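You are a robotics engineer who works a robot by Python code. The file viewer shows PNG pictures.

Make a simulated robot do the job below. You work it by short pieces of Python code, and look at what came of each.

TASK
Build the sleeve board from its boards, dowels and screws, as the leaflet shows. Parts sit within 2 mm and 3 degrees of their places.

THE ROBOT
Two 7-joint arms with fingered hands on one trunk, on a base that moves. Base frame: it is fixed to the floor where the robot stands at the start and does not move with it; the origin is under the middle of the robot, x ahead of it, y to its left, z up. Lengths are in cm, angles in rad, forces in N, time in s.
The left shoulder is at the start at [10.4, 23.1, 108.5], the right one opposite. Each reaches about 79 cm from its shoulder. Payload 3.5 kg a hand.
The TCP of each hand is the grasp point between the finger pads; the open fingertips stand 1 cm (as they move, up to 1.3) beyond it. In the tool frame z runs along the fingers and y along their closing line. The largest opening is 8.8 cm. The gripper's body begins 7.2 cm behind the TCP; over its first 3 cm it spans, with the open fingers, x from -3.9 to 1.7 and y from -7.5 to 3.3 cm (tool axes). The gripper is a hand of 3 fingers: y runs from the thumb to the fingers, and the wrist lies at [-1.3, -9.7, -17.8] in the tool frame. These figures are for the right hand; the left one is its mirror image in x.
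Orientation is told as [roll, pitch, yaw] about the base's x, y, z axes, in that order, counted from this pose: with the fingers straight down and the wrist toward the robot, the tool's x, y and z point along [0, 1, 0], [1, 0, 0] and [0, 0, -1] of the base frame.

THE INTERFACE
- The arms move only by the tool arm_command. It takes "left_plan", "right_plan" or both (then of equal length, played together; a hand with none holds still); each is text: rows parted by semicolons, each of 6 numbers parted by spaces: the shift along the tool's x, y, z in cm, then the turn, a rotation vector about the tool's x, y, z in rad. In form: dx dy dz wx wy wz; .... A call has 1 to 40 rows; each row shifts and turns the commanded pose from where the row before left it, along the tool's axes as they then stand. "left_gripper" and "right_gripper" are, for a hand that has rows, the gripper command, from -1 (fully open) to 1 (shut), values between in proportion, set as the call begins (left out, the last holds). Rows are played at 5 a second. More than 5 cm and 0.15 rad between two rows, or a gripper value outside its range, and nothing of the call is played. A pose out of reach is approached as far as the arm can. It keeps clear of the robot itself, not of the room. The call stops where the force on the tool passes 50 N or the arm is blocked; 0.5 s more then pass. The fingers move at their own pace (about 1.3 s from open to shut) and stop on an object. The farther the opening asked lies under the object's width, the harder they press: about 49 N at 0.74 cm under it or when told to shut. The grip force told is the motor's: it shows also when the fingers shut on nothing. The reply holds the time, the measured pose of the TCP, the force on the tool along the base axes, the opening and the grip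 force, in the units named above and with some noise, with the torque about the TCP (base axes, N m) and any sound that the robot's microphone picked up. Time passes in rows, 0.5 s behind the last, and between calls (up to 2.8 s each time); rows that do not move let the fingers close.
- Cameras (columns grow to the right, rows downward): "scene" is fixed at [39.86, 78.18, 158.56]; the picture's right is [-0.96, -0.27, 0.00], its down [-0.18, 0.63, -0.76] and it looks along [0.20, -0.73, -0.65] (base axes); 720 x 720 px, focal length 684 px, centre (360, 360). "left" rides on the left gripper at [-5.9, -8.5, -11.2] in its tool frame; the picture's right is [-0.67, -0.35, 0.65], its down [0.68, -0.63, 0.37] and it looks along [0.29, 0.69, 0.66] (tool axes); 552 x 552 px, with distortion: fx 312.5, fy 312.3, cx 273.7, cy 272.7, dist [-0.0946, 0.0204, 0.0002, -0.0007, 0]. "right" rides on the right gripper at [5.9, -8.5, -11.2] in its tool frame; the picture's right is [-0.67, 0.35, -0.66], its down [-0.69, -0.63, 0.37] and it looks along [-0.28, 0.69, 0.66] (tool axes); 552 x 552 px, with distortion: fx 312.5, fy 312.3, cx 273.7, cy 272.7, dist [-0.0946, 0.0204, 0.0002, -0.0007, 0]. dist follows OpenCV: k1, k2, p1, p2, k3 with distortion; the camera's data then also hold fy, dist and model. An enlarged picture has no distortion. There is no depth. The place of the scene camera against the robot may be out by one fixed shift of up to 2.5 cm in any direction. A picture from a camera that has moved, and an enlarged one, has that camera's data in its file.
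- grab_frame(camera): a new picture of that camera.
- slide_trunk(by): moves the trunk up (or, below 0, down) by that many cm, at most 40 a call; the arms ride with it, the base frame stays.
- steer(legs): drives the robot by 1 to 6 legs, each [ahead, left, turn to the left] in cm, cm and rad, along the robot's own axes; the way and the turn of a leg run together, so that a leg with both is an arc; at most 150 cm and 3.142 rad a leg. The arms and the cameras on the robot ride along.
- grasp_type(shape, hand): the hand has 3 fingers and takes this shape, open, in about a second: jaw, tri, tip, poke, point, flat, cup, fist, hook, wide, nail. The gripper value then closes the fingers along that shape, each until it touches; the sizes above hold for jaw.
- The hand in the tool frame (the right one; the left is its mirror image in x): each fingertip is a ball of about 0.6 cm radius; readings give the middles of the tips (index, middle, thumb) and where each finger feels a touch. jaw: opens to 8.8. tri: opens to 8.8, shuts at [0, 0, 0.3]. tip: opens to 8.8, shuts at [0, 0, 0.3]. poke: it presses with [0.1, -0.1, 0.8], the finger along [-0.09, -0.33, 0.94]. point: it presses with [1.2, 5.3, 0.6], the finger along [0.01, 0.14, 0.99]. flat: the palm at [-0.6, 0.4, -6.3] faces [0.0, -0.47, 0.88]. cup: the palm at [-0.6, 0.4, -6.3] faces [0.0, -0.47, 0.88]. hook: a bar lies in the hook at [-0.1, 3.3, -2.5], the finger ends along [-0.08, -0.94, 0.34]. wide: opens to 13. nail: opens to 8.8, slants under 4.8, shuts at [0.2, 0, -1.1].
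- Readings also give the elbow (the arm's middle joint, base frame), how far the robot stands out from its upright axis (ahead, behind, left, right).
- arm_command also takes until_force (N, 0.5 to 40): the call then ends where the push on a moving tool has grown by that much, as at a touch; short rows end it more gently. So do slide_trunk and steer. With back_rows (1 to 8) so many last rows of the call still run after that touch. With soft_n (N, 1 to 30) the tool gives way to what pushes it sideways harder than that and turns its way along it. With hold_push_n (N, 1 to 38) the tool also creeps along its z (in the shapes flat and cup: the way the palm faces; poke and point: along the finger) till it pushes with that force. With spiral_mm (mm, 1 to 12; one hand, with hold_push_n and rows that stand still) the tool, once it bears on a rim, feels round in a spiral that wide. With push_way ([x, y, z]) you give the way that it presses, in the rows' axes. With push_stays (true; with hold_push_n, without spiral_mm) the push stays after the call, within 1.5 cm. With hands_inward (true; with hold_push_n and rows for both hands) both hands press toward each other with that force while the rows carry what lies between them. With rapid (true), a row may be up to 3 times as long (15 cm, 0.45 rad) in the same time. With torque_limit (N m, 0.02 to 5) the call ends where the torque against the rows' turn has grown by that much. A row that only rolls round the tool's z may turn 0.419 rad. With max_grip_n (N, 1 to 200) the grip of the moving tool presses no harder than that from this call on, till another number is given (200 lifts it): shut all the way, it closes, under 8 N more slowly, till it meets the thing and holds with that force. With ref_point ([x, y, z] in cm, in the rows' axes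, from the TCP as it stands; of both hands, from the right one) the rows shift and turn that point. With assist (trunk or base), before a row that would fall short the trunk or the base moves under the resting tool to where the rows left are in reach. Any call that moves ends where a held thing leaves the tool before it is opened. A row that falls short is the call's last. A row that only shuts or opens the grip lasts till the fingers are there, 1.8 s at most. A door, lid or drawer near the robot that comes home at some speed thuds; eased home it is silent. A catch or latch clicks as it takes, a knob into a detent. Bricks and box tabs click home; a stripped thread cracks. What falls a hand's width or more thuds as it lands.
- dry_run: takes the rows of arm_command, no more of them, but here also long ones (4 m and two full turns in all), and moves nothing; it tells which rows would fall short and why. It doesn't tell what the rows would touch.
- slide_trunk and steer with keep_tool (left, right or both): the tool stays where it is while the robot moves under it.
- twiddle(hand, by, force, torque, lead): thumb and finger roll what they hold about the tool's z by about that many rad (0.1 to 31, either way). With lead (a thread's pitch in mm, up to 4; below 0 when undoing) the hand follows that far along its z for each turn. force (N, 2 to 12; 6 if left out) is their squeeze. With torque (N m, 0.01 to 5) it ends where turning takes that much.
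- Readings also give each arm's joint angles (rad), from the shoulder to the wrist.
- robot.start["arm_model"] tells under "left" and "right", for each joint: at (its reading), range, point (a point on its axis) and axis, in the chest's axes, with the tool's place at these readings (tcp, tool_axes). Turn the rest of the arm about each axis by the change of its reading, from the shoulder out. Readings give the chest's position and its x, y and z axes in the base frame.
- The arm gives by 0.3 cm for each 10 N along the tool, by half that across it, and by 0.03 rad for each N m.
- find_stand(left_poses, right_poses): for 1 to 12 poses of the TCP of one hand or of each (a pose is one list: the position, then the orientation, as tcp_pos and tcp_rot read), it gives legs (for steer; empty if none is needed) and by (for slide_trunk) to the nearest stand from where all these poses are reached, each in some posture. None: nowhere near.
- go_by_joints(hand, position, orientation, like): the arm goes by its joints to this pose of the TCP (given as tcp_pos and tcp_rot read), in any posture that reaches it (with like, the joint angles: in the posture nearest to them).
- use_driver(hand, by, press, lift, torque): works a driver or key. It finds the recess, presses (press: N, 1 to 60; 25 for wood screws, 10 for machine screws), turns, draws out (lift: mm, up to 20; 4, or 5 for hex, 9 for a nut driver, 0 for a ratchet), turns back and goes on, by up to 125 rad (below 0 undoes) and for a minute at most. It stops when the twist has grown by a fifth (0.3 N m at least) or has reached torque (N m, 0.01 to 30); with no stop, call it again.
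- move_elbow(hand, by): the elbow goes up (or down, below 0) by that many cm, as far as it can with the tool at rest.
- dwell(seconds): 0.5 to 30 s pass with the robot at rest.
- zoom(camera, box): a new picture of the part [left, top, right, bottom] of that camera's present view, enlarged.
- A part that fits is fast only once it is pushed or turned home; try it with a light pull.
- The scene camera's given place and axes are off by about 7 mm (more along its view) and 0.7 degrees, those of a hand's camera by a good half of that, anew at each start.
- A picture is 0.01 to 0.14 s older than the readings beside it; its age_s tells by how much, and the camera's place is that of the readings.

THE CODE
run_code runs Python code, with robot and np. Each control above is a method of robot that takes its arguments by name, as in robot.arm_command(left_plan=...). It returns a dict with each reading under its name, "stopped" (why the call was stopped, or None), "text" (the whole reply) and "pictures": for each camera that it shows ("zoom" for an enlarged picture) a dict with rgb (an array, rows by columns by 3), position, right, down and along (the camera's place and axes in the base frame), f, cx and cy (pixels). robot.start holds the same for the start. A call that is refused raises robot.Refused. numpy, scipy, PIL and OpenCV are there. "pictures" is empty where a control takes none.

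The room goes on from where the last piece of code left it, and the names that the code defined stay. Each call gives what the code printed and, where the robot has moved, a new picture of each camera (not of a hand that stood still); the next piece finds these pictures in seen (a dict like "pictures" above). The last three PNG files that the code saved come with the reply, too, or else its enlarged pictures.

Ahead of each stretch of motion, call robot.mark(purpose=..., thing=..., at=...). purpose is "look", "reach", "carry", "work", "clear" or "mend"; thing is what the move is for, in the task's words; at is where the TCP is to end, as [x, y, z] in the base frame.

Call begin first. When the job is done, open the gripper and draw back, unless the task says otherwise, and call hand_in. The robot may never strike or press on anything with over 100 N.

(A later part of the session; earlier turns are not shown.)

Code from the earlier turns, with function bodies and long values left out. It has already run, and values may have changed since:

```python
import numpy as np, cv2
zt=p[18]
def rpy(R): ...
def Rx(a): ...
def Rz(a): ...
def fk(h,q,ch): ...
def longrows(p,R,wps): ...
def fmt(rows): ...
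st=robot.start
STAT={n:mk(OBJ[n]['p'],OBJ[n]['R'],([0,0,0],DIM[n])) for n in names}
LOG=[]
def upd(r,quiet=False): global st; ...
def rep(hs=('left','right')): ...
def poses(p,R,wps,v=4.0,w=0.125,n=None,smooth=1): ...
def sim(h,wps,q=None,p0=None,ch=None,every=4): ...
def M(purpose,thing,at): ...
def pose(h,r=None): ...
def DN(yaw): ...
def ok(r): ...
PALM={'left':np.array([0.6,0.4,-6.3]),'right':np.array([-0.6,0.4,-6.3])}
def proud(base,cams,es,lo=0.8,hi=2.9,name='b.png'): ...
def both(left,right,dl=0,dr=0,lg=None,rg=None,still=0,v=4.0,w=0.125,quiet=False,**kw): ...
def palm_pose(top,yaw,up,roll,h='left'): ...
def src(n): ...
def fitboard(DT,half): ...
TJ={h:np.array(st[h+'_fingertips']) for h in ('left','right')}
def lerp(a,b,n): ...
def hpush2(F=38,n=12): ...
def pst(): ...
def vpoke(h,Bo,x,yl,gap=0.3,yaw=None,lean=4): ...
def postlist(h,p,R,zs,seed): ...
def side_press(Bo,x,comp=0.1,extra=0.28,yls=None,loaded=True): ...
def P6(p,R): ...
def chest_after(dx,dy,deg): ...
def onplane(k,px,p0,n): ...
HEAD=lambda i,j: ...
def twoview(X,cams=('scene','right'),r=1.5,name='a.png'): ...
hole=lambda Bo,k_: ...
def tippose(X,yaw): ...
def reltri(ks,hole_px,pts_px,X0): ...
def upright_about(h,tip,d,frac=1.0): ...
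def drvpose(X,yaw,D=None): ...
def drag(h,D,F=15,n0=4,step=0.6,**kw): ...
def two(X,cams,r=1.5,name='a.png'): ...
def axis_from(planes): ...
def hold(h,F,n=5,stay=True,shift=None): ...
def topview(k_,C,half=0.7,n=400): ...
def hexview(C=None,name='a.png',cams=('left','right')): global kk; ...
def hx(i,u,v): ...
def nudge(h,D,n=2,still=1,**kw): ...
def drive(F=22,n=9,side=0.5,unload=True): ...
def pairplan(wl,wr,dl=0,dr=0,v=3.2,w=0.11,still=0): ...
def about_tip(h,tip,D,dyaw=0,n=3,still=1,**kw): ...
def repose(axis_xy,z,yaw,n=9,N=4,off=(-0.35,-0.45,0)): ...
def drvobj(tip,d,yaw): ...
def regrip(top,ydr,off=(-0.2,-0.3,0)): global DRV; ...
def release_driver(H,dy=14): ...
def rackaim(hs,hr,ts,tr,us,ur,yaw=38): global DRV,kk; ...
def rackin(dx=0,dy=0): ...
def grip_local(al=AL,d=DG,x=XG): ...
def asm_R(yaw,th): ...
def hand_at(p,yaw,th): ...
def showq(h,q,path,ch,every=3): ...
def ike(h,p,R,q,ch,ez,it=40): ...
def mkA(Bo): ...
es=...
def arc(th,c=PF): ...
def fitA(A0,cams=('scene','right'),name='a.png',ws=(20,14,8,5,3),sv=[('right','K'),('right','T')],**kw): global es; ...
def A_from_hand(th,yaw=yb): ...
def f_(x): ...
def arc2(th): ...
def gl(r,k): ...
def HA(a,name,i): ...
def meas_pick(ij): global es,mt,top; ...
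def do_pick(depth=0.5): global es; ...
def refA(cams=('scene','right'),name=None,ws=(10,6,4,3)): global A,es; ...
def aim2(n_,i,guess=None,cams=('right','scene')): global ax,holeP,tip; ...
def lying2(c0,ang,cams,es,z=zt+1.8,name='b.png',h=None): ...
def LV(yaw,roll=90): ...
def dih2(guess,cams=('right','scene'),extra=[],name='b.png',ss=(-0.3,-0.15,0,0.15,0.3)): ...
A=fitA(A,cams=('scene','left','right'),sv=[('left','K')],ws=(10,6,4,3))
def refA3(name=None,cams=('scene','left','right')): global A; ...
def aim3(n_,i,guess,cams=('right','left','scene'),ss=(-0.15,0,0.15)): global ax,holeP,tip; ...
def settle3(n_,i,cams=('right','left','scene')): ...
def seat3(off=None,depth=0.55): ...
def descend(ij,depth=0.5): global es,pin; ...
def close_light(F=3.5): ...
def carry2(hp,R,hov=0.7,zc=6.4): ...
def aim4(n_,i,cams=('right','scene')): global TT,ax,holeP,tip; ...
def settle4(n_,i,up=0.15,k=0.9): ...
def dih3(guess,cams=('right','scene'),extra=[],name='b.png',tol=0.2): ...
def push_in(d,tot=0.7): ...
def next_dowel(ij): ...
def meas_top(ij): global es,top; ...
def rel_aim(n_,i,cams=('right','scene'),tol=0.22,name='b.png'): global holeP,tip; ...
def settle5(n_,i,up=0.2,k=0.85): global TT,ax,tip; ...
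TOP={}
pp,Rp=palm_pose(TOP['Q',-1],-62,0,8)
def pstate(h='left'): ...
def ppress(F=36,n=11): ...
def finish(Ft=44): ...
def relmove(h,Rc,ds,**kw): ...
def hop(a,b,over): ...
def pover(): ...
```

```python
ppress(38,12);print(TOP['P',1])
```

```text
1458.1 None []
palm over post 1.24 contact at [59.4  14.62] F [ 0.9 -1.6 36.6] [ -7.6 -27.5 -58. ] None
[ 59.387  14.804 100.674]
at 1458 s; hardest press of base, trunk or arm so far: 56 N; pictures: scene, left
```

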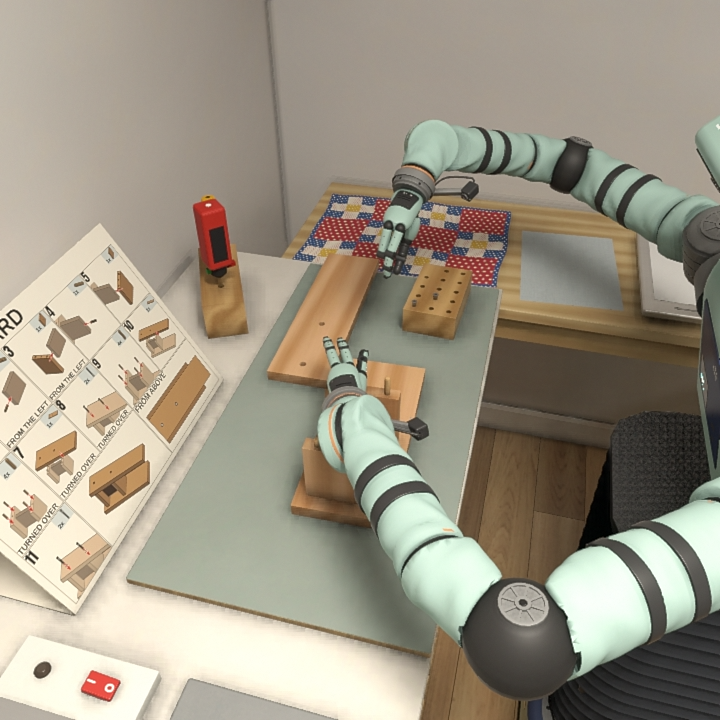

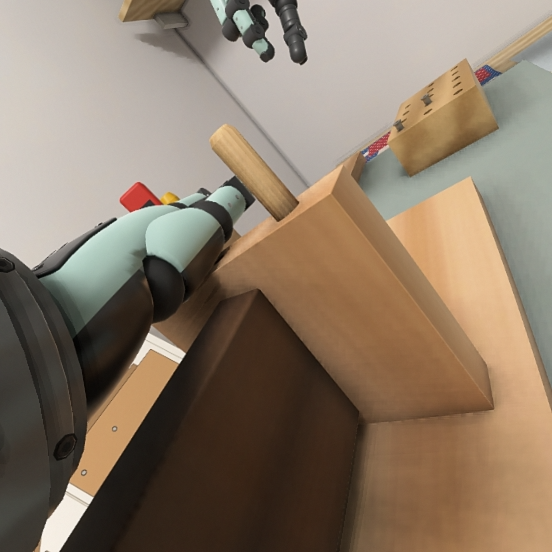

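```python
finish(42)
def hop(a,b,over):
    d=TOP[b]-TOP[a];d[2]=0;pc=over-0.045*st['left_contact_force'][2];M('reach','dowel',pose('left')[0]+d+[0,0,3.3-over])
    relmove('left',Rp,[([0,0,5.0-pc],1.6),(d+[0,0,5.0-pc],2.5),(d+[0,0,3.2-pc],1.2)]);st.pop('left_touch',None);rep(('left',))
    print('wanted',palm_pose(TOP[b],-62,0,8)[0])
hop(('P',1),('P',-1),pover())
assert np.linalg.norm((pose('left')[0]-palm_pose(TOP['P',-1],-62,0,8)[0])[:2])<0.4
ppress(38,12);print(TOP['P',-1])
```

```text
0.39659190129394833 None []
palm over post 1.11 contact at [59.44 14.64] F [ 1.9 -0.5 42.1] [ -7.5 -27.5 -58.3] [-, -, [-1.4, -0.64, -5.95]]
t 1461.9 stopped: None
  left [52.17, 11.68, 94.84] [ -9.2 -28.1 -57.6] F [0.5, 0.1, 0.0] M [-0.01, 0.0, 0.0] w 8.05 gf 0.0 elb [31.05, 51.38, 112.05] q [ 1.67  1.29 -1.46  2.05  1.87 -0.23  0.02]
  | left joints allow a turn about the tool's z of: [0.0, 0.0]
  | hardest press of base, trunk or arm so far: 56 N
  | stops so far: 6, the hardest at 54 N
wanted [52.297 11.632 95.095]
1464.6 None []
palm over post 1.06 contact at [53.05 14.7 ] F [ 3.6 -5.  35.5] [ -7.4 -26.8 -58.5] None
[ 52.792  14.508 100.701]
at 1465 s; hardest press of base, trunk or arm so far: 56 N; pictures: scene, left
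```

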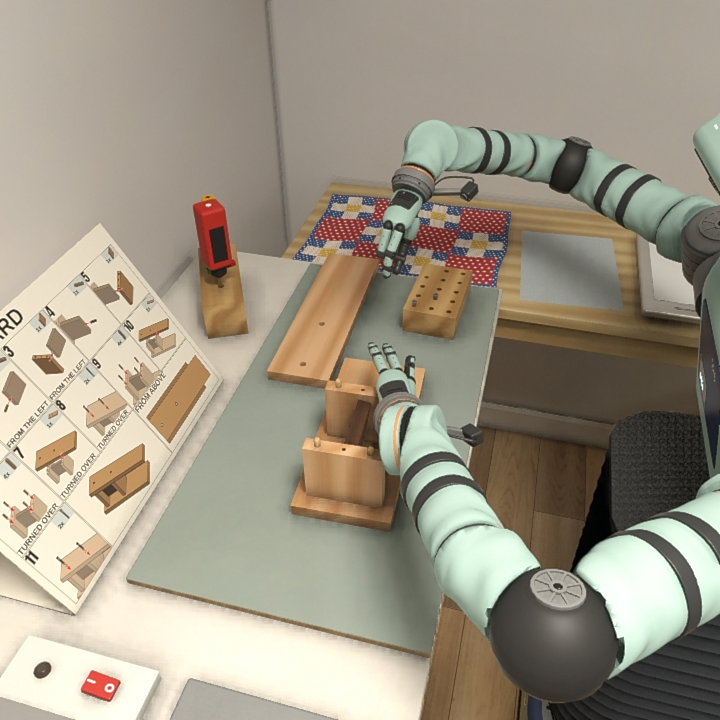

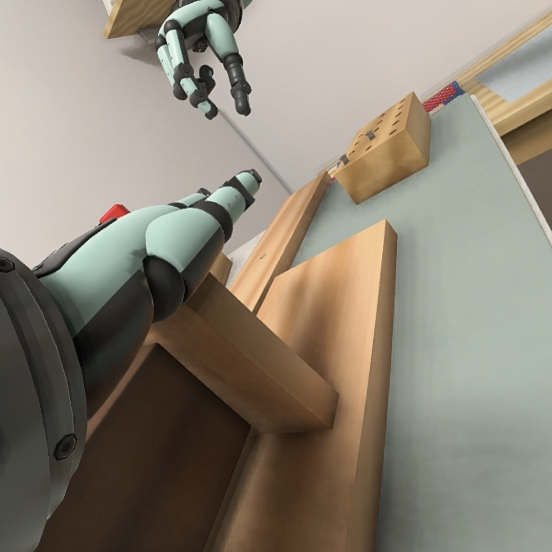

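```python
finish(43)
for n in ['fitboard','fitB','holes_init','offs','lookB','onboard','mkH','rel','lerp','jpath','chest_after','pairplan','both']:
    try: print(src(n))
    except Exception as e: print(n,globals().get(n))
```

```text
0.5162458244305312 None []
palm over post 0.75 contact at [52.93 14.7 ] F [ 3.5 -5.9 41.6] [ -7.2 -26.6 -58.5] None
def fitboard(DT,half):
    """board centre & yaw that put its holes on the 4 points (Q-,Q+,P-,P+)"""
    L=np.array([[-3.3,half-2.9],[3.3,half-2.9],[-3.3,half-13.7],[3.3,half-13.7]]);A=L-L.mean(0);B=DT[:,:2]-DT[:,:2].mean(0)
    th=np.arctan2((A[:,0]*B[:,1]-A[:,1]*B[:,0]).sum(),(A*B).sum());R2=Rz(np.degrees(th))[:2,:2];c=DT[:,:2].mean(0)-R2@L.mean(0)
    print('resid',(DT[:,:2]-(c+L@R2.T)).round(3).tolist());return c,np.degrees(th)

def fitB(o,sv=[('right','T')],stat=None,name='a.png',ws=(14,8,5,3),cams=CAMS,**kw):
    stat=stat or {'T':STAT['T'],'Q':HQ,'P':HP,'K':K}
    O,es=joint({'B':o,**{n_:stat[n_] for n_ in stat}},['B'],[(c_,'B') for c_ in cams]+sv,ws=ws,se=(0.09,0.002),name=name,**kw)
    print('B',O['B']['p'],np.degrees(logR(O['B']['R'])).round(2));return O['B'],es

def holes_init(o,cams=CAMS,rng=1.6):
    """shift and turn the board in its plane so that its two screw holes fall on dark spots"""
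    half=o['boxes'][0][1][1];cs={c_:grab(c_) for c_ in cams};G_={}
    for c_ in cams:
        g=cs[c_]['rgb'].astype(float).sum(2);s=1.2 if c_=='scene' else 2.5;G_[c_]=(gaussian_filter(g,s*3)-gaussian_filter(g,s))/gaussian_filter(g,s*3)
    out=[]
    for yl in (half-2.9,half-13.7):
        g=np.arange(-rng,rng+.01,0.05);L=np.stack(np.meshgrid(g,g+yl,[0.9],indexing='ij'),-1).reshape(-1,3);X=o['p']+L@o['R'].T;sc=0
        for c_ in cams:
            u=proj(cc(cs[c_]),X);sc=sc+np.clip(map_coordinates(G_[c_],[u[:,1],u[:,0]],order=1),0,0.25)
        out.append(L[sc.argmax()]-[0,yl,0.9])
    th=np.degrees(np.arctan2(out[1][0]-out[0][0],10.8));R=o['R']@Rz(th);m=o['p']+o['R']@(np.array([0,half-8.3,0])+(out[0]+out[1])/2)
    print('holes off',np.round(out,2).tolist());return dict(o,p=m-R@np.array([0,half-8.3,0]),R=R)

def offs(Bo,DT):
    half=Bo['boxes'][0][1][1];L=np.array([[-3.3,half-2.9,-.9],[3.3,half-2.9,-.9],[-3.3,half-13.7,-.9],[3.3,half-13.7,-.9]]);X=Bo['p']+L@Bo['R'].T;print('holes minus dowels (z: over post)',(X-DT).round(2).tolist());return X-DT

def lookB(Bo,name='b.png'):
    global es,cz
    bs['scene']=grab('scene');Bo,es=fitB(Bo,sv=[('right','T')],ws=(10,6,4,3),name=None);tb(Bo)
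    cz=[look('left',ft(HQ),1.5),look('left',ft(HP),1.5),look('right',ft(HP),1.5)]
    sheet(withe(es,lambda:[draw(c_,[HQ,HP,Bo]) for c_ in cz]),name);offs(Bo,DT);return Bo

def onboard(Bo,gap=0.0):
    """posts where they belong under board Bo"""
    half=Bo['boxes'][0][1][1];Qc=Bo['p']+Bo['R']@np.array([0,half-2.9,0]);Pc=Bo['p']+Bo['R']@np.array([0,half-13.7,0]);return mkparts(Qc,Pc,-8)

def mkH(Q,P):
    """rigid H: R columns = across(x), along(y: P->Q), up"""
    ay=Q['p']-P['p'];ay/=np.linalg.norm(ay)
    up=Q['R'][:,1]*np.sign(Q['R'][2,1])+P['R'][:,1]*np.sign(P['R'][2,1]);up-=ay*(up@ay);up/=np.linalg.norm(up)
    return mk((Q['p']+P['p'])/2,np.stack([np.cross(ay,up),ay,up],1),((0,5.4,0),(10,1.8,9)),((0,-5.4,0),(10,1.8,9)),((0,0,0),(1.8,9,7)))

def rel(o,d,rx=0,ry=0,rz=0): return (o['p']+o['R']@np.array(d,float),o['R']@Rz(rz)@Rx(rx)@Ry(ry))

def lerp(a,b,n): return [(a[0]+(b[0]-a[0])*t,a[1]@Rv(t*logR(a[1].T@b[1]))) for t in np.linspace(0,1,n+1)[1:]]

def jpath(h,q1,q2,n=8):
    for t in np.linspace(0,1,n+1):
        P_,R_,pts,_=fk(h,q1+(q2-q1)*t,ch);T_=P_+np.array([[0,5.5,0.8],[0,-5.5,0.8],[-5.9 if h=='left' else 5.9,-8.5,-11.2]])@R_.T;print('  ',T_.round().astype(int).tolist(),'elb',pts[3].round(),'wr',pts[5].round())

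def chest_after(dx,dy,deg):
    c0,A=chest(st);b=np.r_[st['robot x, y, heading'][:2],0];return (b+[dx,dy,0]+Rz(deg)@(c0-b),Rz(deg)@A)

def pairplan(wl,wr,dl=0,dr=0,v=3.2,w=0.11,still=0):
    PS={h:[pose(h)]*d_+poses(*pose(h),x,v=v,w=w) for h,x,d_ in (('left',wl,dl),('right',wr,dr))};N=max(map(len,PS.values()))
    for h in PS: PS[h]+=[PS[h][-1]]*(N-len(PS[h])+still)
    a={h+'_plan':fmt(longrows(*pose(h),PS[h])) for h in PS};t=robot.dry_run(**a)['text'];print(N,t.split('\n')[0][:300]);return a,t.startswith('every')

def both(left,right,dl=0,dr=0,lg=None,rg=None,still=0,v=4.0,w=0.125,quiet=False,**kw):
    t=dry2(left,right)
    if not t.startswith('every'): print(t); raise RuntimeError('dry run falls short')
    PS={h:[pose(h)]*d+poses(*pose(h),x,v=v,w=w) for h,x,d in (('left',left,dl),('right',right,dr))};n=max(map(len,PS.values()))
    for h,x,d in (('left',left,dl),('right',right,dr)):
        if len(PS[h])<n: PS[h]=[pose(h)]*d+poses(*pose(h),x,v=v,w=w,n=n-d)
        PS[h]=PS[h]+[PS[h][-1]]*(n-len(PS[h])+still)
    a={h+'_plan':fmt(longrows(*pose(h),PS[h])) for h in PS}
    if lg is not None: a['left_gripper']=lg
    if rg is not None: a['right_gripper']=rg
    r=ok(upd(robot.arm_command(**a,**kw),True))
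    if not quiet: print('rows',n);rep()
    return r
at 1466 s; hardest press of base, trunk or arm so far: 56 N; pictures: scene
```

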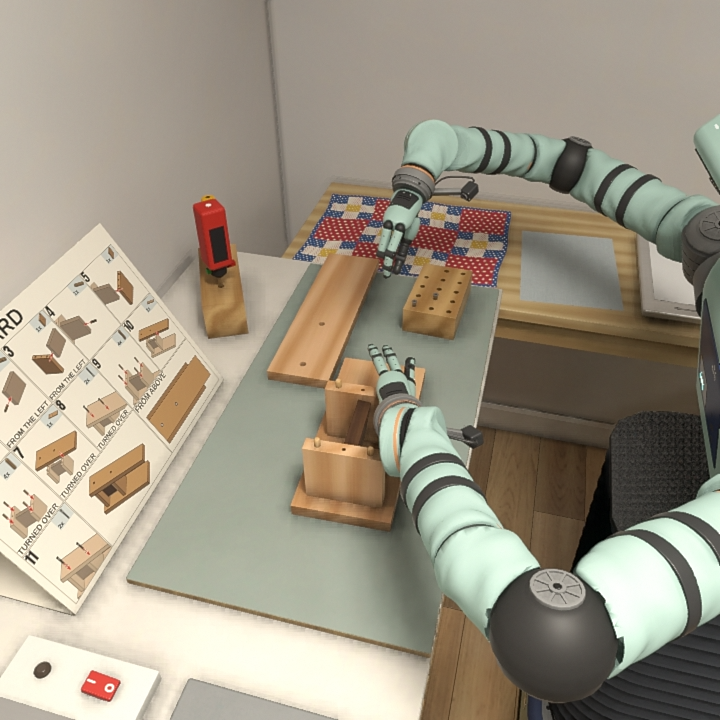

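```python
for i in range(244,280):
    r=LOG[i];f=lambda k:np.array(eval(gl(r,k)))
    print(i,gl(r,'clock'),'L',f('left_tcp_pos').round(1),np.degrees(f('left_tcp_rot')).round(0),f('left_contact_force').round(0),gl(r,'left_shape'),'R',f('right_tcp_pos').round(1),np.degrees(f('right_tcp_rot')).round(0),f('right_contact_force').round(0),gl(r,'right_grip_width'),(gl(r,'robot x, y, heading') or '')[:20],'S' if r['stopped'] else '')
print(TJ,STAT['T'])
```

```text
244 760.8 L [ 54.   19.1 104.9] [-10. -24. -43.] [-0.  1.  0.] flat R [70.6  8.2 95. ] [27.  0. -1.] [-1.  1.  0.] 7.11 [2.49, 7.56, 0.0] 
245 761.7 L [ 54.   19.1 104.9] [-10. -24. -43.] [ 1. -0.  1.] tip R [70.6  8.2 95. ] [27.  0. -1.] [ 1. -0.  0.] 7.11 [2.49, 7.56, 0.0] 
246 764.4 L [69.6 43.8 94.2] [-27.   0.   3.] [ 0. -1.  0.] tip R [70.6  8.2 94.9] [27.  0. -1.] [-0. -1.  1.] 7.11 [2.48, 7.56, 0.0] 
247 766.6 L [69.8 42.1 88.3] [-27.  -1.   1.] [ 0. -1. -0.] tip R [70.2 10.  88.5] [27. -1.  1.] [0. 0. 0.] 7.11 [2.49, 7.56, 0.0] 
248 768.7 L [69.9 41.5 88.5] [-27.  -1.   2.] [ 3. 10.  2.] tip R [70.3 10.5 88.2] [27. -1.  1.] [  0. -13.   0.] 7.01 [2.49, 7.55, 0.0] 
249 771.1 L [69.8 41.4 90.2] [-27.  -1.   2.] [-1.  7. -1.] tip R [70.1 10.7 90.4] [27. -1.  1.] [ 0. -8.  1.] 6.08 [2.49, 7.56, 0.0] 
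250 772.4 L [69.8 41.4 89.7] [-27.  -1.   1.] [-1.  1.  3.] tip R [70.2 10.9 89.7] [27. -1.  1.] [ 1. -0.  2.] 7.28 [2.48, 7.56, 0.0] S
251 774.6 L [66.2 39.2 92.7] [-20.  -1. -36.] [-1.  0.  0.] tip R [66.5 12.9 92.8] [20. -0. 38.] [-0. -1. -1.] 7.93 [2.48, 7.56, 0.0] 
252 776.5 L [73.  39.2 92.8] [-20.  -1. -35.] [0. 0. 0.] tip R [73.4 13.  92.8] [20. -1. 38.] [-0.  0. -1.] 7.93 [9.48, 7.45, -0.007] 
253 786.7 L [73.4 39.2 88.2] [-23.  -1. -34.] [ 0.  1. -1.] tip R [74.1 12.9 88.1] [23. -0. 36.] [-0. -0. -1.] 7.93 [9.46, 7.45, -0.007] 
254 789.5 L [72.9 37.6 88.3] [-23.  -0. -45.] [ 0.  7. -1.] tip R [73.2 14.8 88.2] [23. -1. 48.] [ 2. -6. -1.] 7.98 [9.46, 7.45, -0.007] 
255 793.5 L [72.8 37.5 88.3] [-23.  -0. -46.] [-0. 19.  2.] tip R [73.3 14.9 88.2] [23. -0. 48.] [  2. -20.   1.] 7.41 [9.46, 7.45, -0.007] 
256 805.2 L [72.6 37.6 90.1] [-23.  -0. -46.] [ 0. 23. -2.] tip R [73.3 14.7 90.2] [23. -1. 49.] [ -0. -24.  -3.] 8.0 [9.46, 7.45, -0.007] 
257 810.7 L [59.8 40.8 98.3] [-23.  -0. -45.] [0. 0. 0.] tip R [69.2 15.6 96.3] [23. -1. 48.] [ 0.  0. -0.] 8.28 [9.46, 7.45, -0.007] 
258 811.6 L [59.7 41.  98.3] [-23.  -0. -45.] [-0.  0.  0.] tip R [69.2 15.6 96.3] [23. -1. 48.] [ 0. -1.  0.] 7.86 [9.46, 7.45, -0.007] 
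259 812.8 L [59.7 41.  98.3] [-23.  -0. -45.] [0. 0. 1.] jaw R [69.2 15.6 96.3] [23. -1. 48.] [0. 0. 1.] 8.03 [9.46, 7.45, -0.007] 
260 817.7 L [59.7 41.  98.3] [-23.  -0. -45.] [-0. -0.  0.] jaw R [69.  15.4 95.6] [ -7.  33. -94.] [0. 0. 0.] 8.03 [9.46, 7.45, -0.007] 
261 829.1 L [68.6 39.8 95.4] [ 7. 33. 96.] [ 0.  0. -0.] jaw R [69.  15.4 95.6] [ -7.  33. -94.] [-1. -0. -0.] 8.03 [9.46, 7.45, -0.007] 
262 838.1 L [68.4 39.6 91. ] [ 9. 33. 95.] [-1. -0.  1.] jaw R [69.6 15.6 90.9] [-10.  32. -99.] [1. 0. 0.] 8.03 [9.46, 7.45, -0.007] 
263 842.4 L [68.4 39.  90.9] [ 9. 32. 95.] [-0. 12. -0.] jaw R [69.5 16.2 91. ] [-10.  32. -99.] [  1. -10.  -2.] 7.89 [9.46, 7.45, -0.007] S
264 845.2 L [68.2 38.6 93.2] [10. 32. 95.] [-1. 11. -2.] jaw R [69.  15.8 93.4] [-10.  32. -99.] [  1. -11.  -2.] 7.97 [9.46, 7.45, -0.007] 
265 851.5 L [68.3 38.6 93.2] [10. 32. 95.] [-1. 11. -2.] jaw R [69.  15.8 93.4] [-10.  32. -99.] [  0. -10.  -2.] 8.11 [9.46, 7.45, -0.007] 
266 863.0 L [ 52.1  17.9 102.4] [ 15.  32. 101.] [-1. 11. -2.] jaw R [ 54.   -4.8 102.1] [-16.  32. -99.] [  1. -11.  -3.] 8.08 [9.46, 7.46, -0.007] 
267 864.8 L [ 52.2  18.  101.6] [ 15.  31. 101.] [-0. 11.  2.] jaw R [ 53.8  -4.9 101.1] [-16.  31. -99.] [  1. -11.  -1.] 8.08 [9.46, 7.45, -0.007] 
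268 879.0 L [ 52.2  18.  101.2] [ 14.  32. 102.] [-1.  9.  3.] jaw R [ 54.5  -4.8 100.9] [-14.  31. -97.] [  1. -10.   0.] 8.07 [9.46, 7.45, -0.007] 
269 888.8 L [ 52.1  18.1 100.6] [ 14.  32. 101.] [-1. 10.  4.] jaw R [ 54.4  -4.6 100.8] [-14.  30. -97.] [  1. -11.   1.] 8.05 [9.46, 7.45, -0.007] 
270 892.2 L [ 51.5  19.7 103.1] [ 0. 32. 95.] [-0.  1.  0.] jaw R [ 52.7   7.  103.3] [  0.  32. -85.] [-0.  1.  0.] 8.05 [9.46, 7.45, -0.007] 
271 905.7 L [ 51.5  19.6 103.1] [ 0. 32. 95.] [0. 0. 0.] poke R [ 52.7   7.  103.3] [  0.  32. -85.] [0. 1. 0.] 8.05 [9.46, 7.45, -0.007] 
272 907.6 L [ 51.5  19.7 103.1] [ 0. 32. 95.] [-0. -1. -1.] poke R [ 52.6   7.  103.4] [  0.  32. -85.] [-0.  0.  0.] 0.01 [9.46, 7.45, -0.007] 
273 908.7 L [ 49.8  18.8 100.2] [ 0. 33. 95.] [ 0.  1. -1.] poke R [53.4  8.1 99.9] [ -0.  33. -85.] [ 0.  1. -0.] 0.01 [9.46, 7.45, -0.007] 
274 911.8 L [49.8 15.4 98.8] [-1. 33. 95.] [ 0. -6. 15.] poke R [52.7 10.9 98.8] [  1.  34. -85.] [-2.  6. 16.] 0.01 [9.45, 7.45, -0.007] S
275 914.5 L [ 50.   26.6 105.1] [-0. 33. 95.] [ 0. -0.  1.] poke R [ 53.    1.  105.2] [  0.  33. -85.] [0. 0. 0.] 0.01 [9.46, 7.45, -0.007] 
276 917.6 L [ 50.   26.6 105.1] [-1. 33. 95.] [ 0.  1. -0.] poke R [ 52.5   6.2 103.2] [  6. -23.  92.] [1. 0. 0.] 0.01 [9.46, 7.45, -0.007] 
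277 921.0 L [ 51.4  20.3 103.2] [ -6. -23. -94.] [-1. -0.  0.] poke R [ 52.6   6.3 103.1] [  6. -23.  92.] [-1. -1. -0.] 0.01 [9.46, 7.45, -0.007] 
278 922.9 L [50.6 18.8 99.3] [ -6. -22. -94.] [1. 0. 0.] poke R [53.3  7.9 99.4] [  5. -21.  92.] [-0.  0. -1.] 0.01 [9.46, 7.45, -0.007] 
279 925.4 L [50.5 18.8 98.9] [ -5. -22. -94.] [ 4.  4. 34.] poke R [53.2  7.8 98.7] [  5. -22.  92.] [ 3. -5. 36.] 0.01 [9.46, 7.45, -0.007] 
{'left': array([[-0.49,  4.9 ,  0.22],
       [ 0.88,  4.98,  0.4 ],
       [-0.02, -4.96,  0.17]]), 'right': array([[ 0.43,  4.83,  0.2 ],
       [-0.84,  5.03,  0.3 ],
       [ 0.07, -4.99,  0.15]])} {'p': array([ 69.701, -13.11 ,  88.078]), 'R': array([[ 1.   , -0.023,  0.   ],
       [ 0.023,  1.   ,  0.   ],
       [ 0.   ,  0.   ,  1.   ]]), 'boxes': [(array([0., 0., 0.]), array([ 5. , 18. ,  0.9]))]}
at 1466 s; hardest press of base, trunk or arm so far: 56 N; pictures: none, as the robot has not moved
```

```python
last=None
for i in list(range(276,399)):
    r=LOG[i];f=lambda k:np.array(eval(gl(r,k)))
    key=np.r_[f('right_tcp_pos'),f('left_tcp_pos'),f('right_joint angles')*10]
    if last is None or np.abs(key-last).max()>5:
        print(i,gl(r,'clock'),'L',f('left_tcp_pos').round(0),np.degrees(f('left_tcp_rot')).round(0),f('left_joint angles')[4:].round(1),'R',f('right_tcp_pos').round(0),np.degrees(f('right_tcp_rot')).round(0),f('right_joint angles').round(1),(gl(r,'robot x, y, heading') or '')[:20]);last=key
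```

```text
276 917.6 L [ 50.  27. 105.] [-1. 33. 95.] [-1.8  2.2 -1.1] R [ 53.   6. 103.] [  6. -23.  92.] [ 1.7  1.2 -1.1  2.  -1.   0.9  2.3] [9.46, 7.45, -0.007]
277 921.0 L [ 51.  20. 103.] [ -6. -23. -94.] [-0.8  1.2  1.9] R [ 53.   6. 103.] [  6. -23.  92.] [ 1.7  1.2 -1.1  2.  -1.   0.9  2.3] [9.46, 7.45, -0.007]
286 941.9 L [ 57.  13. 100.] [  -7.  -21. -124.] [-1.1  1.8  1.3] R [ 67. -20. 117.] [-1.  1. 25.] [ 2.3  1.4 -1.5  1.5 -1.7  1.6  2.8] [9.46, 7.45, -0.007]
288 945.9 L [ 56.  13. 100.] [  -7.  -21. -124.] [-1.1  1.9  1.2] R [ 75.  -3. 117.] [-1.  1. 41.] [ 2.3  1.4 -1.5  1.5 -1.7  1.6  2.8] [12.34, 7.66, 0.269]
289 948.9 L [ 57.  13. 100.] [  -7.  -21. -124.] [-1.1  1.9  1.2] R [ 88.  -9. 104.] [ 0. -0. 27.] [ 2.   1.3 -1.5  1.1 -1.7  1.3  2.8] [12.33, 7.66, 0.269]
291 952.2 L [ 57.  13. 100.] [  -7.  -21. -124.] [-1.1  1.9  1.2] R [ 88.  -9. 112.] [ 0. -0. 27.] [ 2.1  1.2 -1.5  0.9 -1.7  1.5  2.7] [12.33, 7.66, 0.269]
292 955.8 L [ 57.  13. 100.] [  -7.  -21. -124.] [-1.1  1.9  1.2] R [ 55. -23. 112.] [ 0.  0. 85.] [ 2.3  2.2 -1.4  1.9 -1.4  2.2  1.6] [12.33, 7.66, 0.269]
299 992.4 L [ 57.  13. 100.] [  -7.  -21. -124.] [-1.1  1.9  1.2] R [ 52.   9. 122.] [ -0.  -1. 100.] [ 2.3  1.3 -1.1  1.7 -1.2  1.7  2.4] [12.33, 7.66, 0.269]
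307 1038.4 L [56. 13. 99.] [  -6.  -21. -124.] [-1.1  1.9  1.2] R [ 52.   8. 116.] [  1.  -3. 103.] [ 2.1  1.4 -1.1  1.9 -1.2  1.5  2.4] [12.34, 7.66, 0.269]
308 1041.5 L [56. 13. 99.] [  -6.  -21. -124.] [-1.1  1.9  1.2] R [ 52.   8. 116.] [  0.  -1. 133.] [ 2.1  1.2 -1.1  1.8 -1.1  1.9  1.8] [12.33, 7.66, 0.269]
312 1049.5 L [54. 19. 99.] [  -6.  -21. -119.] [-1.1  1.7  1.4] R [ 51.   7. 115.] [ -4.  -1. 134.] [ 2.1  1.3 -1.   1.9 -1.1  1.8  1.8] [12.34, 7.65, 0.269]
313 1052.0 L [54. 19. 94.] [  -6.  -21. -119.] [-1.1  1.7  1.3] R [ 51.   7. 114.] [ -4.  -2. 134.] [ 2.1  1.3 -1.   1.9 -1.1  1.8  1.8] [12.33, 7.66, 0.269]
314 1057.6 L [47. -2. 99.] [ -6. -21. -84.] [-1.3  0.4  3. ] R [ 87.  -8. 114.] [ -8. -16.  37.] [ 1.9  1.4 -1.2  1.3 -1.8  1.2  2.8] [12.33, 7.66, 0.269]
317 1063.4 L [42. -1. 99.] [  -5.  -21. -113.] [-1.1  0.9  2.2] R [ 87.  -8. 113.] [ -8. -16.  37.] [ 1.9  1.4 -1.2  1.3 -1.8  1.2  2.8] [12.33, 7.66, 0.269]
320 1070.0 L [50. -2. 98.] [  -5.  -21. -113.] [-1.   1.2  1.9] R [ 87.  -8. 114.] [ -8. -17.  37.] [ 1.9  1.4 -1.2  1.3 -1.8  1.2  2.8] [12.33, 7.66, 0.269]
324 1078.4 L [50. -2. 98.] [  -5.  -21. -113.] [-1.   1.2  1.9] R [ 87.  -9. 103.] [ -9. -15.  47.] [ 1.7  1.5 -1.2  1.4 -1.6  1.   2.6] [12.33, 7.66, 0.269]
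327 1090.6 L [50. -2. 98.] [  -5.  -21. -113.] [-1.   1.2  1.9] R [ 88.  -9. 103.] [-0. -0. 51.] [ 1.8  1.2 -1.3  0.9 -1.6  1.5  2.2] [12.33, 7.66, 0.269]
329 1097.1 L [50. -2. 98.] [  -5.  -21. -113.] [-1.   1.2  1.9] R [ 60.  -5. 117.] [ 1.  1. 88.] [ 2.1  1.7 -1.1  1.8 -1.3  1.8  2.1] [12.33, 7.66, 0.269]
335 1197.3 L [50. -2. 98.] [  -5.  -22. -113.] [-1.   1.2  1.9] R [ 60.  -5. 115.] [  2.  -2. 130.] [ 2.   1.5 -1.1  1.5 -1.4  2.3  1.2] [12.33, 7.66, 0.269]
336 1199.6 L [50. -2. 98.] [  -5.  -22. -113.] [-1.   1.2  1.9] R [ 60.  -5. 116.] [ 0. -2. 97.] [ 2.   1.7 -1.   1.8 -1.3  1.9  2. ] [12.33, 7.66, 0.269]
346 1213.4 L [ 58.  -5. 102.] [  -7.  -22. -104.] [-1.   1.3  1.8] R [ 48. -23. 111.] [ -3.  -8. 132.] [ 1.8  2.3 -1.2  1.9 -1.4  2.7  0.5] [12.57, 8.22, 0.273]
351 1222.7 L [62. -6. 98.] [  -7.  -22. -104.] [-1.   1.5  1.6] R [ 48. -22. 110.] [-12.  -5.  87.] [ 2.2  2.6 -1.3  2.2 -1.2  1.9  1.5] [12.3, 7.86, 0.271]
356 1235.3 L [61. -6. 99.] [  -7.  -22. -104.] [-1.   1.5  1.6] R [ 50.  -4. 120.] [-12.  -5. 101.] [ 2.2  1.8 -1.   2.  -1.1  1.7  2.1] [12.31, 7.86, 0.271]
363 1251.5 L [61. -6. 99.] [  -7.  -23. -104.] [-1.   1.4  1.6] R [ 88.  -9. 113.] [-9. -5. 41.] [ 2.   1.3 -1.2  1.  -1.8  1.5  2.5] [12.31, 7.86, 0.271]
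365 1256.7 L [61. -6. 99.] [  -7.  -23. -104.] [-1.   1.4  1.6] R [ 87.  -8. 103.] [-12.  -8.  41.] [ 1.7  1.4 -1.2  1.4 -1.9  1.1  2.8] [12.31, 7.86, 0.271]
367 1262.5 L [61. -6. 99.] [  -7.  -23. -104.] [-1.   1.4  1.6] R [ 88.  -9. 104.] [-0. -0. 48.] [ 1.8  1.2 -1.2  0.9 -1.6  1.5  2.2] [12.3, 7.86, 0.271]
370 1271.4 L [61. -6. 99.] [  -7.  -23. -104.] [-1.   1.5  1.6] R [ 51.  -3. 119.] [ 2. -1. 88.] [ 2.2  1.7 -1.1  2.  -1.2  1.8  2.4] [12.3, 7.86, 0.271]
371 1273.7 L [61. -6. 99.] [  -7.  -23. -104.] [-1.   1.5  1.6] R [ 51.  -4. 118.] [  1.  -3. 114.] [ 2.1  1.7 -1.1  1.9 -1.1  1.9  1.9] [12.31, 7.86, 0.271]
381 1293.8 L [61. -6. 98.] [  -7.  -23. -104.] [-1.   1.5  1.6] R [ 88.  -8. 112.] [-10.  -6.  39.] [ 1.9  1.3 -1.2  1.1 -1.9  1.4  2.6] [12.3, 7.86, 0.271]
384 1300.6 L [61. -6. 98.] [  -7.  -23. -104.] [-1.   1.5  1.6] R [ 87.  -9. 103.] [-7. -5. 38.] [ 1.7  1.4 -1.2  1.3 -1.8  1.2  2.7] [12.31, 7.86, 0.271]
387 1307.5 L [ 65.  27. 103.] [ -7. -22. -98.] [-1.1  1.9  1.2] R [ 66. -17. 115.] [-0. -0. 84.] [ 1.9  1.8 -1.1  1.5 -1.4  2.   1.7] [12.3, 7.86, 0.271]
388 1309.4 L [ 56.  10. 103.] [  -7.  -22. -114.] [-1.1  1.9  1.2] R [ 45. -32. 115.] [-0. -0. 68.] [ 1.9  1.8 -1.1  1.5 -1.4  2.   1.7] [0.8, 6.28, 0.002]
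389 1312.8 L [64.  5. 96.] [-78.   0. -14.] [ 2.2 -0.6  0.7] R [ 45. -32. 115.] [-0. -0. 68.] [ 1.9  1.8 -1.1  1.5 -1.4  2.   1.7] [0.82, 6.28, 0.002]
391 1315.8 L [63. -0. 93.] [-78.  -0. -14.] [ 2.1 -0.5  0.7] R [ 45. -32. 115.] [-0. -0. 68.] [ 1.9  1.8 -1.1  1.5 -1.4  2.   1.7] [0.82, 6.28, 0.002]
395 1328.5 L [ 57.   9. 101.] [ 34.  -0. -80.] [ 1.6 -1.   0.2] R [ 45. -32. 115.] [-0. -0. 68.] [ 1.9  1.8 -1.1  1.5 -1.4  2.   1.7] [0.82, 6.28, 0.002]
397 1335.3 L [49.  8. 94.] [ 56.   0. -84.] [ 0.8 -1.4  0.7] R [ 45. -32. 115.] [-0. -0. 68.] [ 1.9  1.8 -1.1  1.5 -1.5  2.1  1.7] [0.82, 6.28, 0.002]
398 1337.7 L [53. 14. 94.] [ 56.   0. -90.] [ 0.7 -0.8  0.3] R [ 45. -32. 115.] [-0. -0. 68.] [ 1.9  1.8 -1.1  1.5 -1.5  2.1  1.7] [0.82, 6.28, 0.002]
at 1466 s; hardest press of base, trunk or arm so far: 56 N; pictures: none, as the robot has not moved
```

```python
T0=STAT['T'];ch=chest_after(11.5,1.4,15.5);print(ch[0])
WT=np.array([[0.47,5.45,0.0],[-0.9,5.45,0.05],[0,-5.55,-0.15]])   # wide tips at 10 cm
def wpose(o,roll=13,dz=0.08,dy=0.0):
    R=o['R']@Rx(roll)@DN(180);m=np.array([-0.1,(WT[:2,1].mean()+WT[2,1])/2,-0.06]);return o['p']+o['R']@np.array([0,dy,dz])-R@m,R
gp=wpose(T0);print(gp[0],'wrist',gp[0]+gp[1]@[-1.3,-9.7,-17.8],'cam',gp[0]+gp[1]@[5.9,-8.5,-11.2],'tips',gp[0]+WT@gp[1].T)
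DT=np.array([HA(A,'Q',-1),HA(A,'Q',1),HA(A,'P',-1),HA(A,'P',1)]);c_,yT=fitboard(DT,18);TF_=dict(T0,p=np.r_[c_,zt+10.8+0.9],R=Rz(yT));print(TF_['p'],yT)
fp=wpose(TF_)
b0=np.r_[st['robot x, y, heading'][:2],0];b1=b0+[11.5,1.4,0]
pre_=lambda P:(b0+Rz(-15.5)@(P[0]-b1),Rz(-15.5)@P[1])
hvR=(gp[0]+[-3,-2,12],gp[1]);print(pre_(hvR)[0])
q=sim('right',[pre_(hvR)],every=5)
q=sim('right',[(gp[0]+[0,0,4],gp[1]),gp,(gp[0]+[-1,0,6],gp[1]),(gp[0]+[-4,3,14],gp[1]),(fp[0]+[0,0,3],fp[1]),fp],q=q,ch=ch,p0=hvR,every=3)
lw=vpoke('left',TF_,0,15.1,0.3,yaw=-100,lean=2);print('left press',lw[0],np.degrees(rpy(lw[1])));hvL=(lw[0]+[-1,8,5],lw[1]);print(pre_(hvL)[0])
q=sim('left',[(pose('left')[0]+[0,0,6],pose('left')[1]),pre_(hvL)],every=4)
q=sim('left',[(lw[0]+[-1,9,-3],lw[1]),(lw[0]+[0,3,4],lw[1]),lw],q=q,ch=ch,p0=hvL,every=3)
```

```text
[ 16.045   8.319 107.19 ]
[ 69.653 -13.195  88.077] wrist [ 79.415 -15.706 105.713] cam [ 78.344 -21.263  97.662] tips [[ 64.216 -13.78   87.971]
 [ 64.184 -12.434  88.23 ]
 [ 75.203 -13.099  88.223]]
resid [[0.0, -0.0], [0.0, -0.0], [-0.0, 0.0], [-0.0, 0.0]]
[56.274 10.393 98.875] 2.618369099670917
[ 47.064 -30.283 100.077]
0 [ 55.7  -7.1 104.2] q [ 1.48  1.18 -0.84  1.56 -1.22  1.29  1.93] elb [ 32. -38. 109.] wr [ 55. -23. 117.] err 0.000
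5 [ 52.1 -16.8 102.5] q [ 1.52  1.25 -0.94  1.36 -1.29  1.98  0.95] elb [ 31. -40. 110.] wr [ 57. -30. 117.] err 0.000
10 [ 48.5 -26.4 100.8] q [ 1.72  1.37 -1.3   1.3  -1.73  2.6  -0.15] elb [ 29. -40. 114.] wr [ 57. -34. 118.] err 0.000
12 [ 47.1 -30.3 100.1] q [ 1.85  1.43 -1.52  1.34 -1.93  2.73 -0.58] elb [ 28. -41. 116.] wr [ 56. -35. 118.] err 0.000
0 [ 68.  -14.3  96.6] q [ 1.74  1.37 -1.46  1.3  -1.89  2.62 -0.51] elb [ 52. -30. 114.] wr [ 78. -17. 114.] err 0.000
3 [ 69.2 -13.2  90.5] q [ 1.59  1.29 -1.39  1.24 -1.84  2.46 -0.42] elb [ 53. -29. 111.] wr [ 79. -16. 108.] err 0.000
6 [ 66.  -10.6 101. ] q [ 1.81  1.36 -1.39  1.38 -1.86  2.68 -0.37] elb [ 52. -29. 116.] wr [ 76. -13. 119.] err 0.000
9 [ 61.4  -0.8 102. ] q [ 1.69  1.2  -1.07  1.57 -1.67  2.46  0.18] elb [ 55. -26. 113.] wr [ 71.  -3. 120.] err 0.000
12 [ 56.6   9.6 101.9] q [ 1.67  0.92 -0.94  1.62 -1.61  2.26  0.61] elb [ 58. -19. 110.] wr [ 66.   7. 120.] err 0.000
13 [56.2 10.3 98.9] q [ 1.61  0.89 -0.94  1.65 -1.63  2.19  0.64] elb [ 58. -18. 109.] wr [ 66.   8. 117.] err 0.000
left press [ 55.771  25.589 100.826] [ -5.504 -21.263 -96.441]
[ 48.651  19.902 105.826]
0 [52.3 11.6 96.7] q [ 1.7   1.29 -1.44  2.02  1.92 -0.31  0.02] elb [ 31.  51. 113.] wr [ 47.  27. 108.] err 0.000
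4 [ 50.6  15.5 101.9] q [ 1.52  1.25 -1.03  1.75  2.76 -1.07 -0.55] elb [ 31.  51. 110.] wr [ 52.  32. 114.] err 0.000
8 [ 48.7  19.9 105.8] q [ 1.25  0.83 -0.28  1.44  2.83 -2.12 -0.11] elb [36. 41. 97.] wr [ 57.  35. 116.] err 0.192
0 [ 54.8  34.1 102.1] q [ 1.2   0.83 -0.31  1.46  2.83 -2.12 -0.18] elb [36. 51. 96.] wr [ 59.  51. 113.] err 0.147
3 [ 55.5  30.2 103. ] q [ 1.29  0.79 -0.4   1.48  2.83 -2.06 -0.15] elb [38. 50. 98.] wr [ 60.  46. 115.] err 0.041
5 [ 55.8  25.6 100.8] q [ 1.28  0.66 -0.39  1.53  2.72 -2.04 -0.11] elb [38. 50. 98.] wr [ 60.  41. 114.] err 0.000
at 1466 s; hardest press of base, trunk or arm so far: 56 N; pictures: none, as the robot has not moved
```

```python
for yw in (-50,-65):
    lw=vpoke('left',TF_,0,15.1,0.3,yaw=yw,lean=2);print('left press',lw[0],np.degrees(rpy(lw[1])));hvL=(lw[0]+[-3,7,5],lw[1]);print(pre_(hvL)[0])
    q=sim('left',[(pose('left')[0]+[0,0,6],pose('left')[1]),pre_(hvL)],every=4)
    q=sim('left',[(lw[0]+[-4,8,-3],lw[1]),(lw[0]+[0,3,4],lw[1]),lw],q=q,ch=ch,p0=hvL,every=3)
    lp=vpoke('left',TF_,0,4.3,0.3,yaw=yw+15,lean=2);q=sim('left',[lp],q=q,ch=ch,p0=lw,every=9);print(fk('left',q,ch)[2].round())
```

```text
left press [ 55.619  25.692 100.826] [ -5.504 -21.263 -46.441]
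[ 46.338  19.613 105.826]
0 [52.3 11.6 96.4] q [ 1.69  1.29 -1.44  2.02  1.91 -0.3   0.02] elb [ 31.  51. 113.] wr [ 47.  27. 108.] err 0.000
4 [ 46.3  19.6 105.8] q [ 1.74  1.63 -1.21  2.14  2.46 -0.73 -0.13] elb [ 22.  56. 117.] wr [ 42.  35. 119.] err 0.000
0 [ 52.2  33.2 102.1] q [ 1.65  1.65 -1.23  2.18  2.42 -0.64 -0.22] elb [ 19.  61. 116.] wr [ 44.  46. 115.] err 0.000
3 [ 54.5  30.  103. ] q [ 1.75  1.52 -1.29  2.14  2.27 -0.62 -0.04] elb [ 23.  61. 116.] wr [ 46.  43. 116.] err 0.000
5 [ 55.6  25.7 100.8] q [ 1.83  1.39 -1.4   2.16  1.97 -0.5   0.2 ] elb [ 27.  59. 116.] wr [ 47.  39. 114.] err 0.000
0 [ 55.8  22.1 100.8] q [ 1.98  1.3  -1.53  2.23  1.48 -0.48  0.79] elb [ 29.  57. 118.] wr [ 46.  35. 114.] err 0.000
2 [ 56.1  14.9 100.8] q [ 1.99  1.03 -1.43  2.27  1.11 -0.89  1.57] elb [ 36.  53. 118.] wr [ 44.  25. 114.] err 0.000
[[ 15.  26. 106.]
 [ 16.  32. 109.]
 [ 21.  39. 111.]
 [ 36.  53. 118.]
 [ 40.  44. 117.]
 [ 44.  25. 114.]
 [ 48.  23. 111.]]
left press [ 55.674  25.676 100.826] [ -5.504 -21.263 -61.441]
[ 46.386  19.583 105.826]
0 [52.3 11.6 96.4] q [ 1.69  1.29 -1.44  2.02  1.91 -0.3   0.02] elb [ 31.  51. 113.] wr [ 47.  27. 108.] err 0.000
4 [ 46.4  19.6 105.8] q [ 1.6   1.51 -1.05  1.97  2.76 -1.01 -0.41] elb [ 25.  55. 114.] wr [ 46.  35. 119.] err 0.000
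0 [ 52.2  33.1 102.1] q [ 1.5   1.53 -1.06  2.01  2.73 -0.94 -0.51] elb [ 22.  62. 113.] wr [ 47.  48. 115.] err 0.000
3 [ 54.6  30.  103. ] q [ 1.6   1.41 -1.1   1.96  2.63 -0.9  -0.4 ] elb [ 26.  60. 113.] wr [ 50.  45. 116.] err 0.000
5 [ 55.7  25.7 100.8] q [ 1.64  1.3  -1.18  1.99  2.46 -0.77 -0.31] elb [ 29.  59. 113.] wr [ 51.  41. 114.] err 0.000
0 [ 55.8  22.1 100.8] q [ 1.78  1.25 -1.32  2.07  2.19 -0.59 -0.04] elb [ 31.  58. 115.] wr [ 50.  37. 114.] err 0.000
2 [ 56.1  14.9 100.8] q [ 2.08  1.08 -1.59  2.16  1.32 -0.45  1.  ] elb [ 35.  53. 120.] wr [ 48.  28. 114.] err 0.000
[[ 15.  26. 106.]
 [ 15.  32. 109.]
 [ 21.  39. 112.]
 [ 35.  53. 120.]
 [ 41.  46. 119.]
 [ 48.  28. 114.]
 [ 51.  24. 111.]]
at 1466 s; hardest press of base, trunk or arm so far: 56 N; pictures: none, as the robot has not moved
```

```python
lw=vpoke('left',TF_,0,15.1,0.3,yaw=-55,lean=2);hvL=(lw[0]+[-3,7,5],lw[1]);hvR=(gp[0]+[-2,-2,10],gp[1])
pl,Rl=pose('left');a=pre_(hvL);b=pre_(hvR)
M('clear','dowel',a[0])
r=both([(pl+[0,0,7],Rl,2.0),(a[0]+[0,0,1.9],a[1])],[b],rg=-0.5);st.pop('left_touch',None)
refA3(name='a.png')
for n_ in 'QP':
    for i in (-1,1): TOP[n_,i]=proud(HA(A,n_,i),['scene','left'],es,lo=0.7,hi=1.8,name=None)
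```

```text
rows 15
t 1469.2 stopped: None
  left [46.32, 20.04, 105.84] [ -7.  -22.9 -66. ] F [0.5, -0.6, -0.1] M [-0.01, -0.01, -0.01] w 8.05 gf 0.0 elb [22.5, 56.32, 115.53] q [ 1.64  1.63 -1.09  2.11  2.61 -0.79 -0.26]
  right [48.29, -30.5, 98.03] [-12.8  -0.4 165.7] F [0.4, 0.3, 0.0] M [-0.02, 0.01, -0.02] w 6.71 gf 0.1 elb [28.89, -40.64, 115.21] q [ 1.82  1.42 -1.52  1.32 -1.9   2.68 -0.56]
  | left joints allow a turn about the tool's z of: [0.873, -2.793]
  | right joints allow a turn about the tool's z of: [2.618, -3.491]
  | hardest press of base, trunk or arm so far: 56 N
  | stops so far: 6, the hardest at 54 N
A [56.138 13.408 88.058] d [-0.001  0.031  0.003] drot [-0.   -0.01  0.01] sd [0.012 0.031 0.031] [0.04 0.06 0.04]
 e left [-0.005  0.087  0.064] [-1.3 -2.4  0. ]
 e right [ 0.048 -0.003  0.085] [ 1.2 -0.8  0.2]
  [('s:A', 23, 0.25), ('l:A', 22, 0.25), ('r:A', 11, 0.11), ('l:K', 9, 0.59)]
yaw 2.6 roll -180.0 pitch -0.1 lowest -0.04
proud 1.07 [-0.023  0.007] [(39, 74), (48, 74)]
proud 1.16 [-0.013  0.013] [(54, 74), (45, 74)]
proud 1.13 [-0.016  0.025] [(49, 74), (64, 74)]
proud 1.20 [-0.042  0.036] [(48, 74), (62, 74)]
at 1469 s; hardest press of base, trunk or arm so far: 56 N; pictures: scene, right, left, a.png
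```

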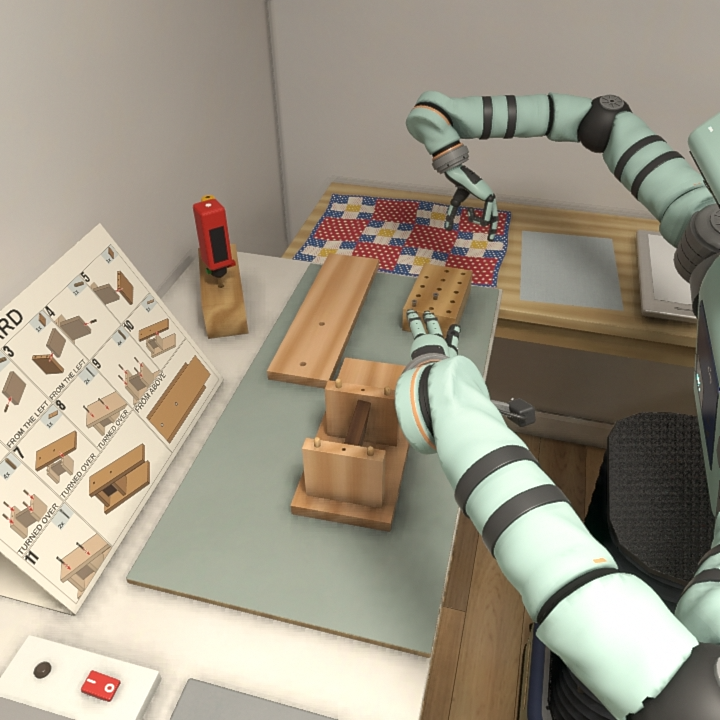

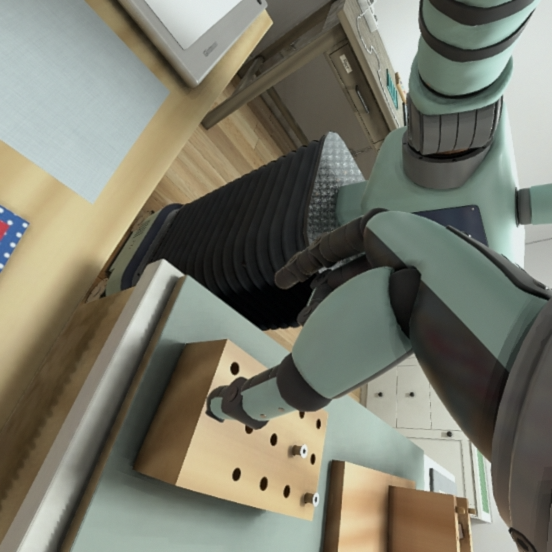

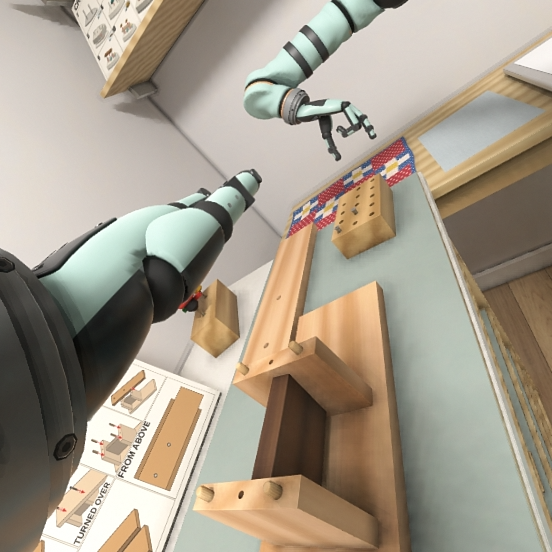

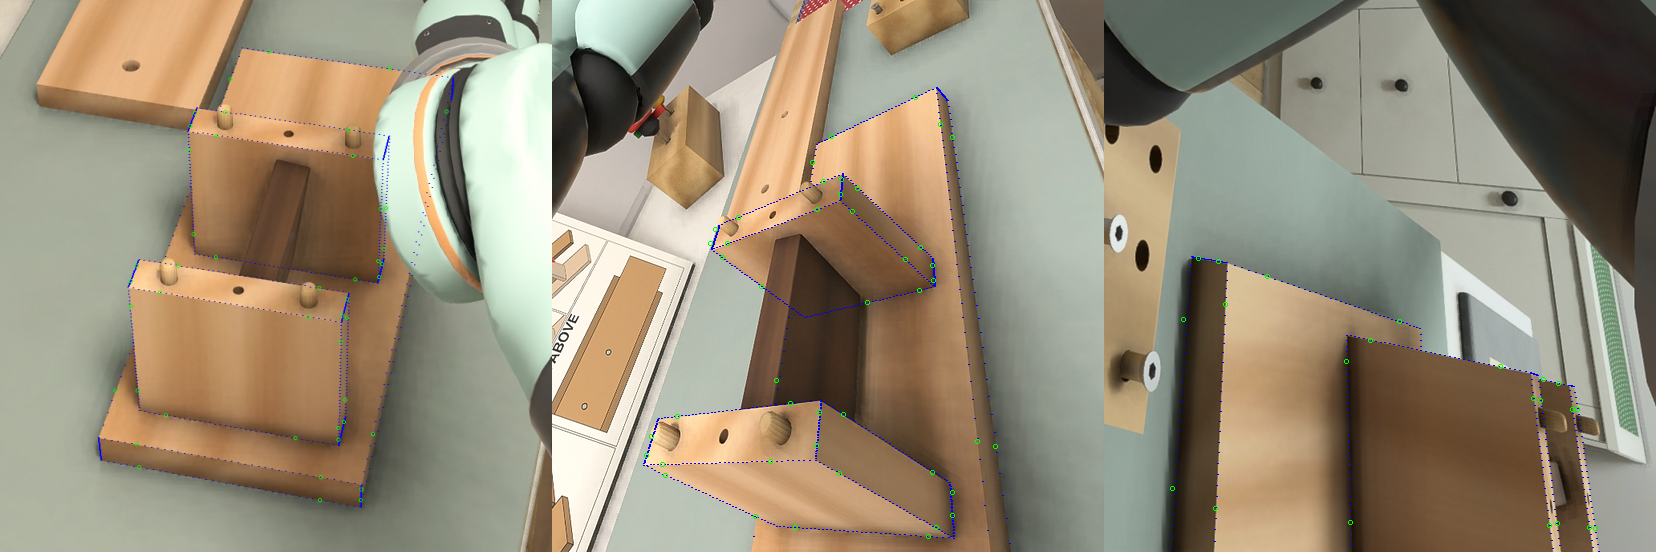

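```python
for cams in (['scene','right'],['left','right'],['scene','left','right']):
    print(cams)
    for n_ in 'QP':
        for i in (-1,1):
            x=proud(HA(A,n_,i),cams,es,lo=0.8,hi=1.5,name='b.png' if (n_,i)==('P',1) else ('c.png' if (n_,i)==('Q',-1) else None));print('    z',round(x[2]-zt-10.8,3))
```

```text
['scene', 'right']
proud 1.04 [ 0.005 -0.014] [(38, 74), (72, 74)]
    z 0.999
proud 1.15 [-0.009  0.006] [(55, 74), (0, 74)]
    z 1.113
proud 1.10 [-0.001 -0.014] [(51, 74), (67, 74)]
    z 1.077
proud 1.15 [-0.028 -0.011] [(48, 74), (0, 74)]
    z 1.129
['left', 'right']
proud 1.04 [ 0.006 -0.003] [(49, 74), (71, 74)]
    z 1.002
proud 1.47 [-0.495  0.112] [(68, 74), (0, 74)]
    z 1.438
proud 1.10 [0.002 0.007] [(63, 74), (71, 74)]
    z 1.081
proud 1.54 [-0.593  0.418] [(66, 74), (0, 74)]
    z 1.527
['scene', 'left', 'right']
proud 1.04 [ 0.005 -0.003] [(38, 74), (51, 74), (71, 74)]
    z 1.003
proud 1.16 [-0.012  0.014] [(56, 74), (44, 74), (0, 74)]
    z 1.128
proud 1.10 [-0.     0.008] [(49, 74), (64, 74), (72, 74)]
    z 1.085
proud 1.20 [-0.042  0.034] [(50, 74), (58, 74), (0, 74)]
    z 1.179
at 1469 s; hardest press of base, trunk or arm so far: 56 N; pictures: c.png, b.png
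```

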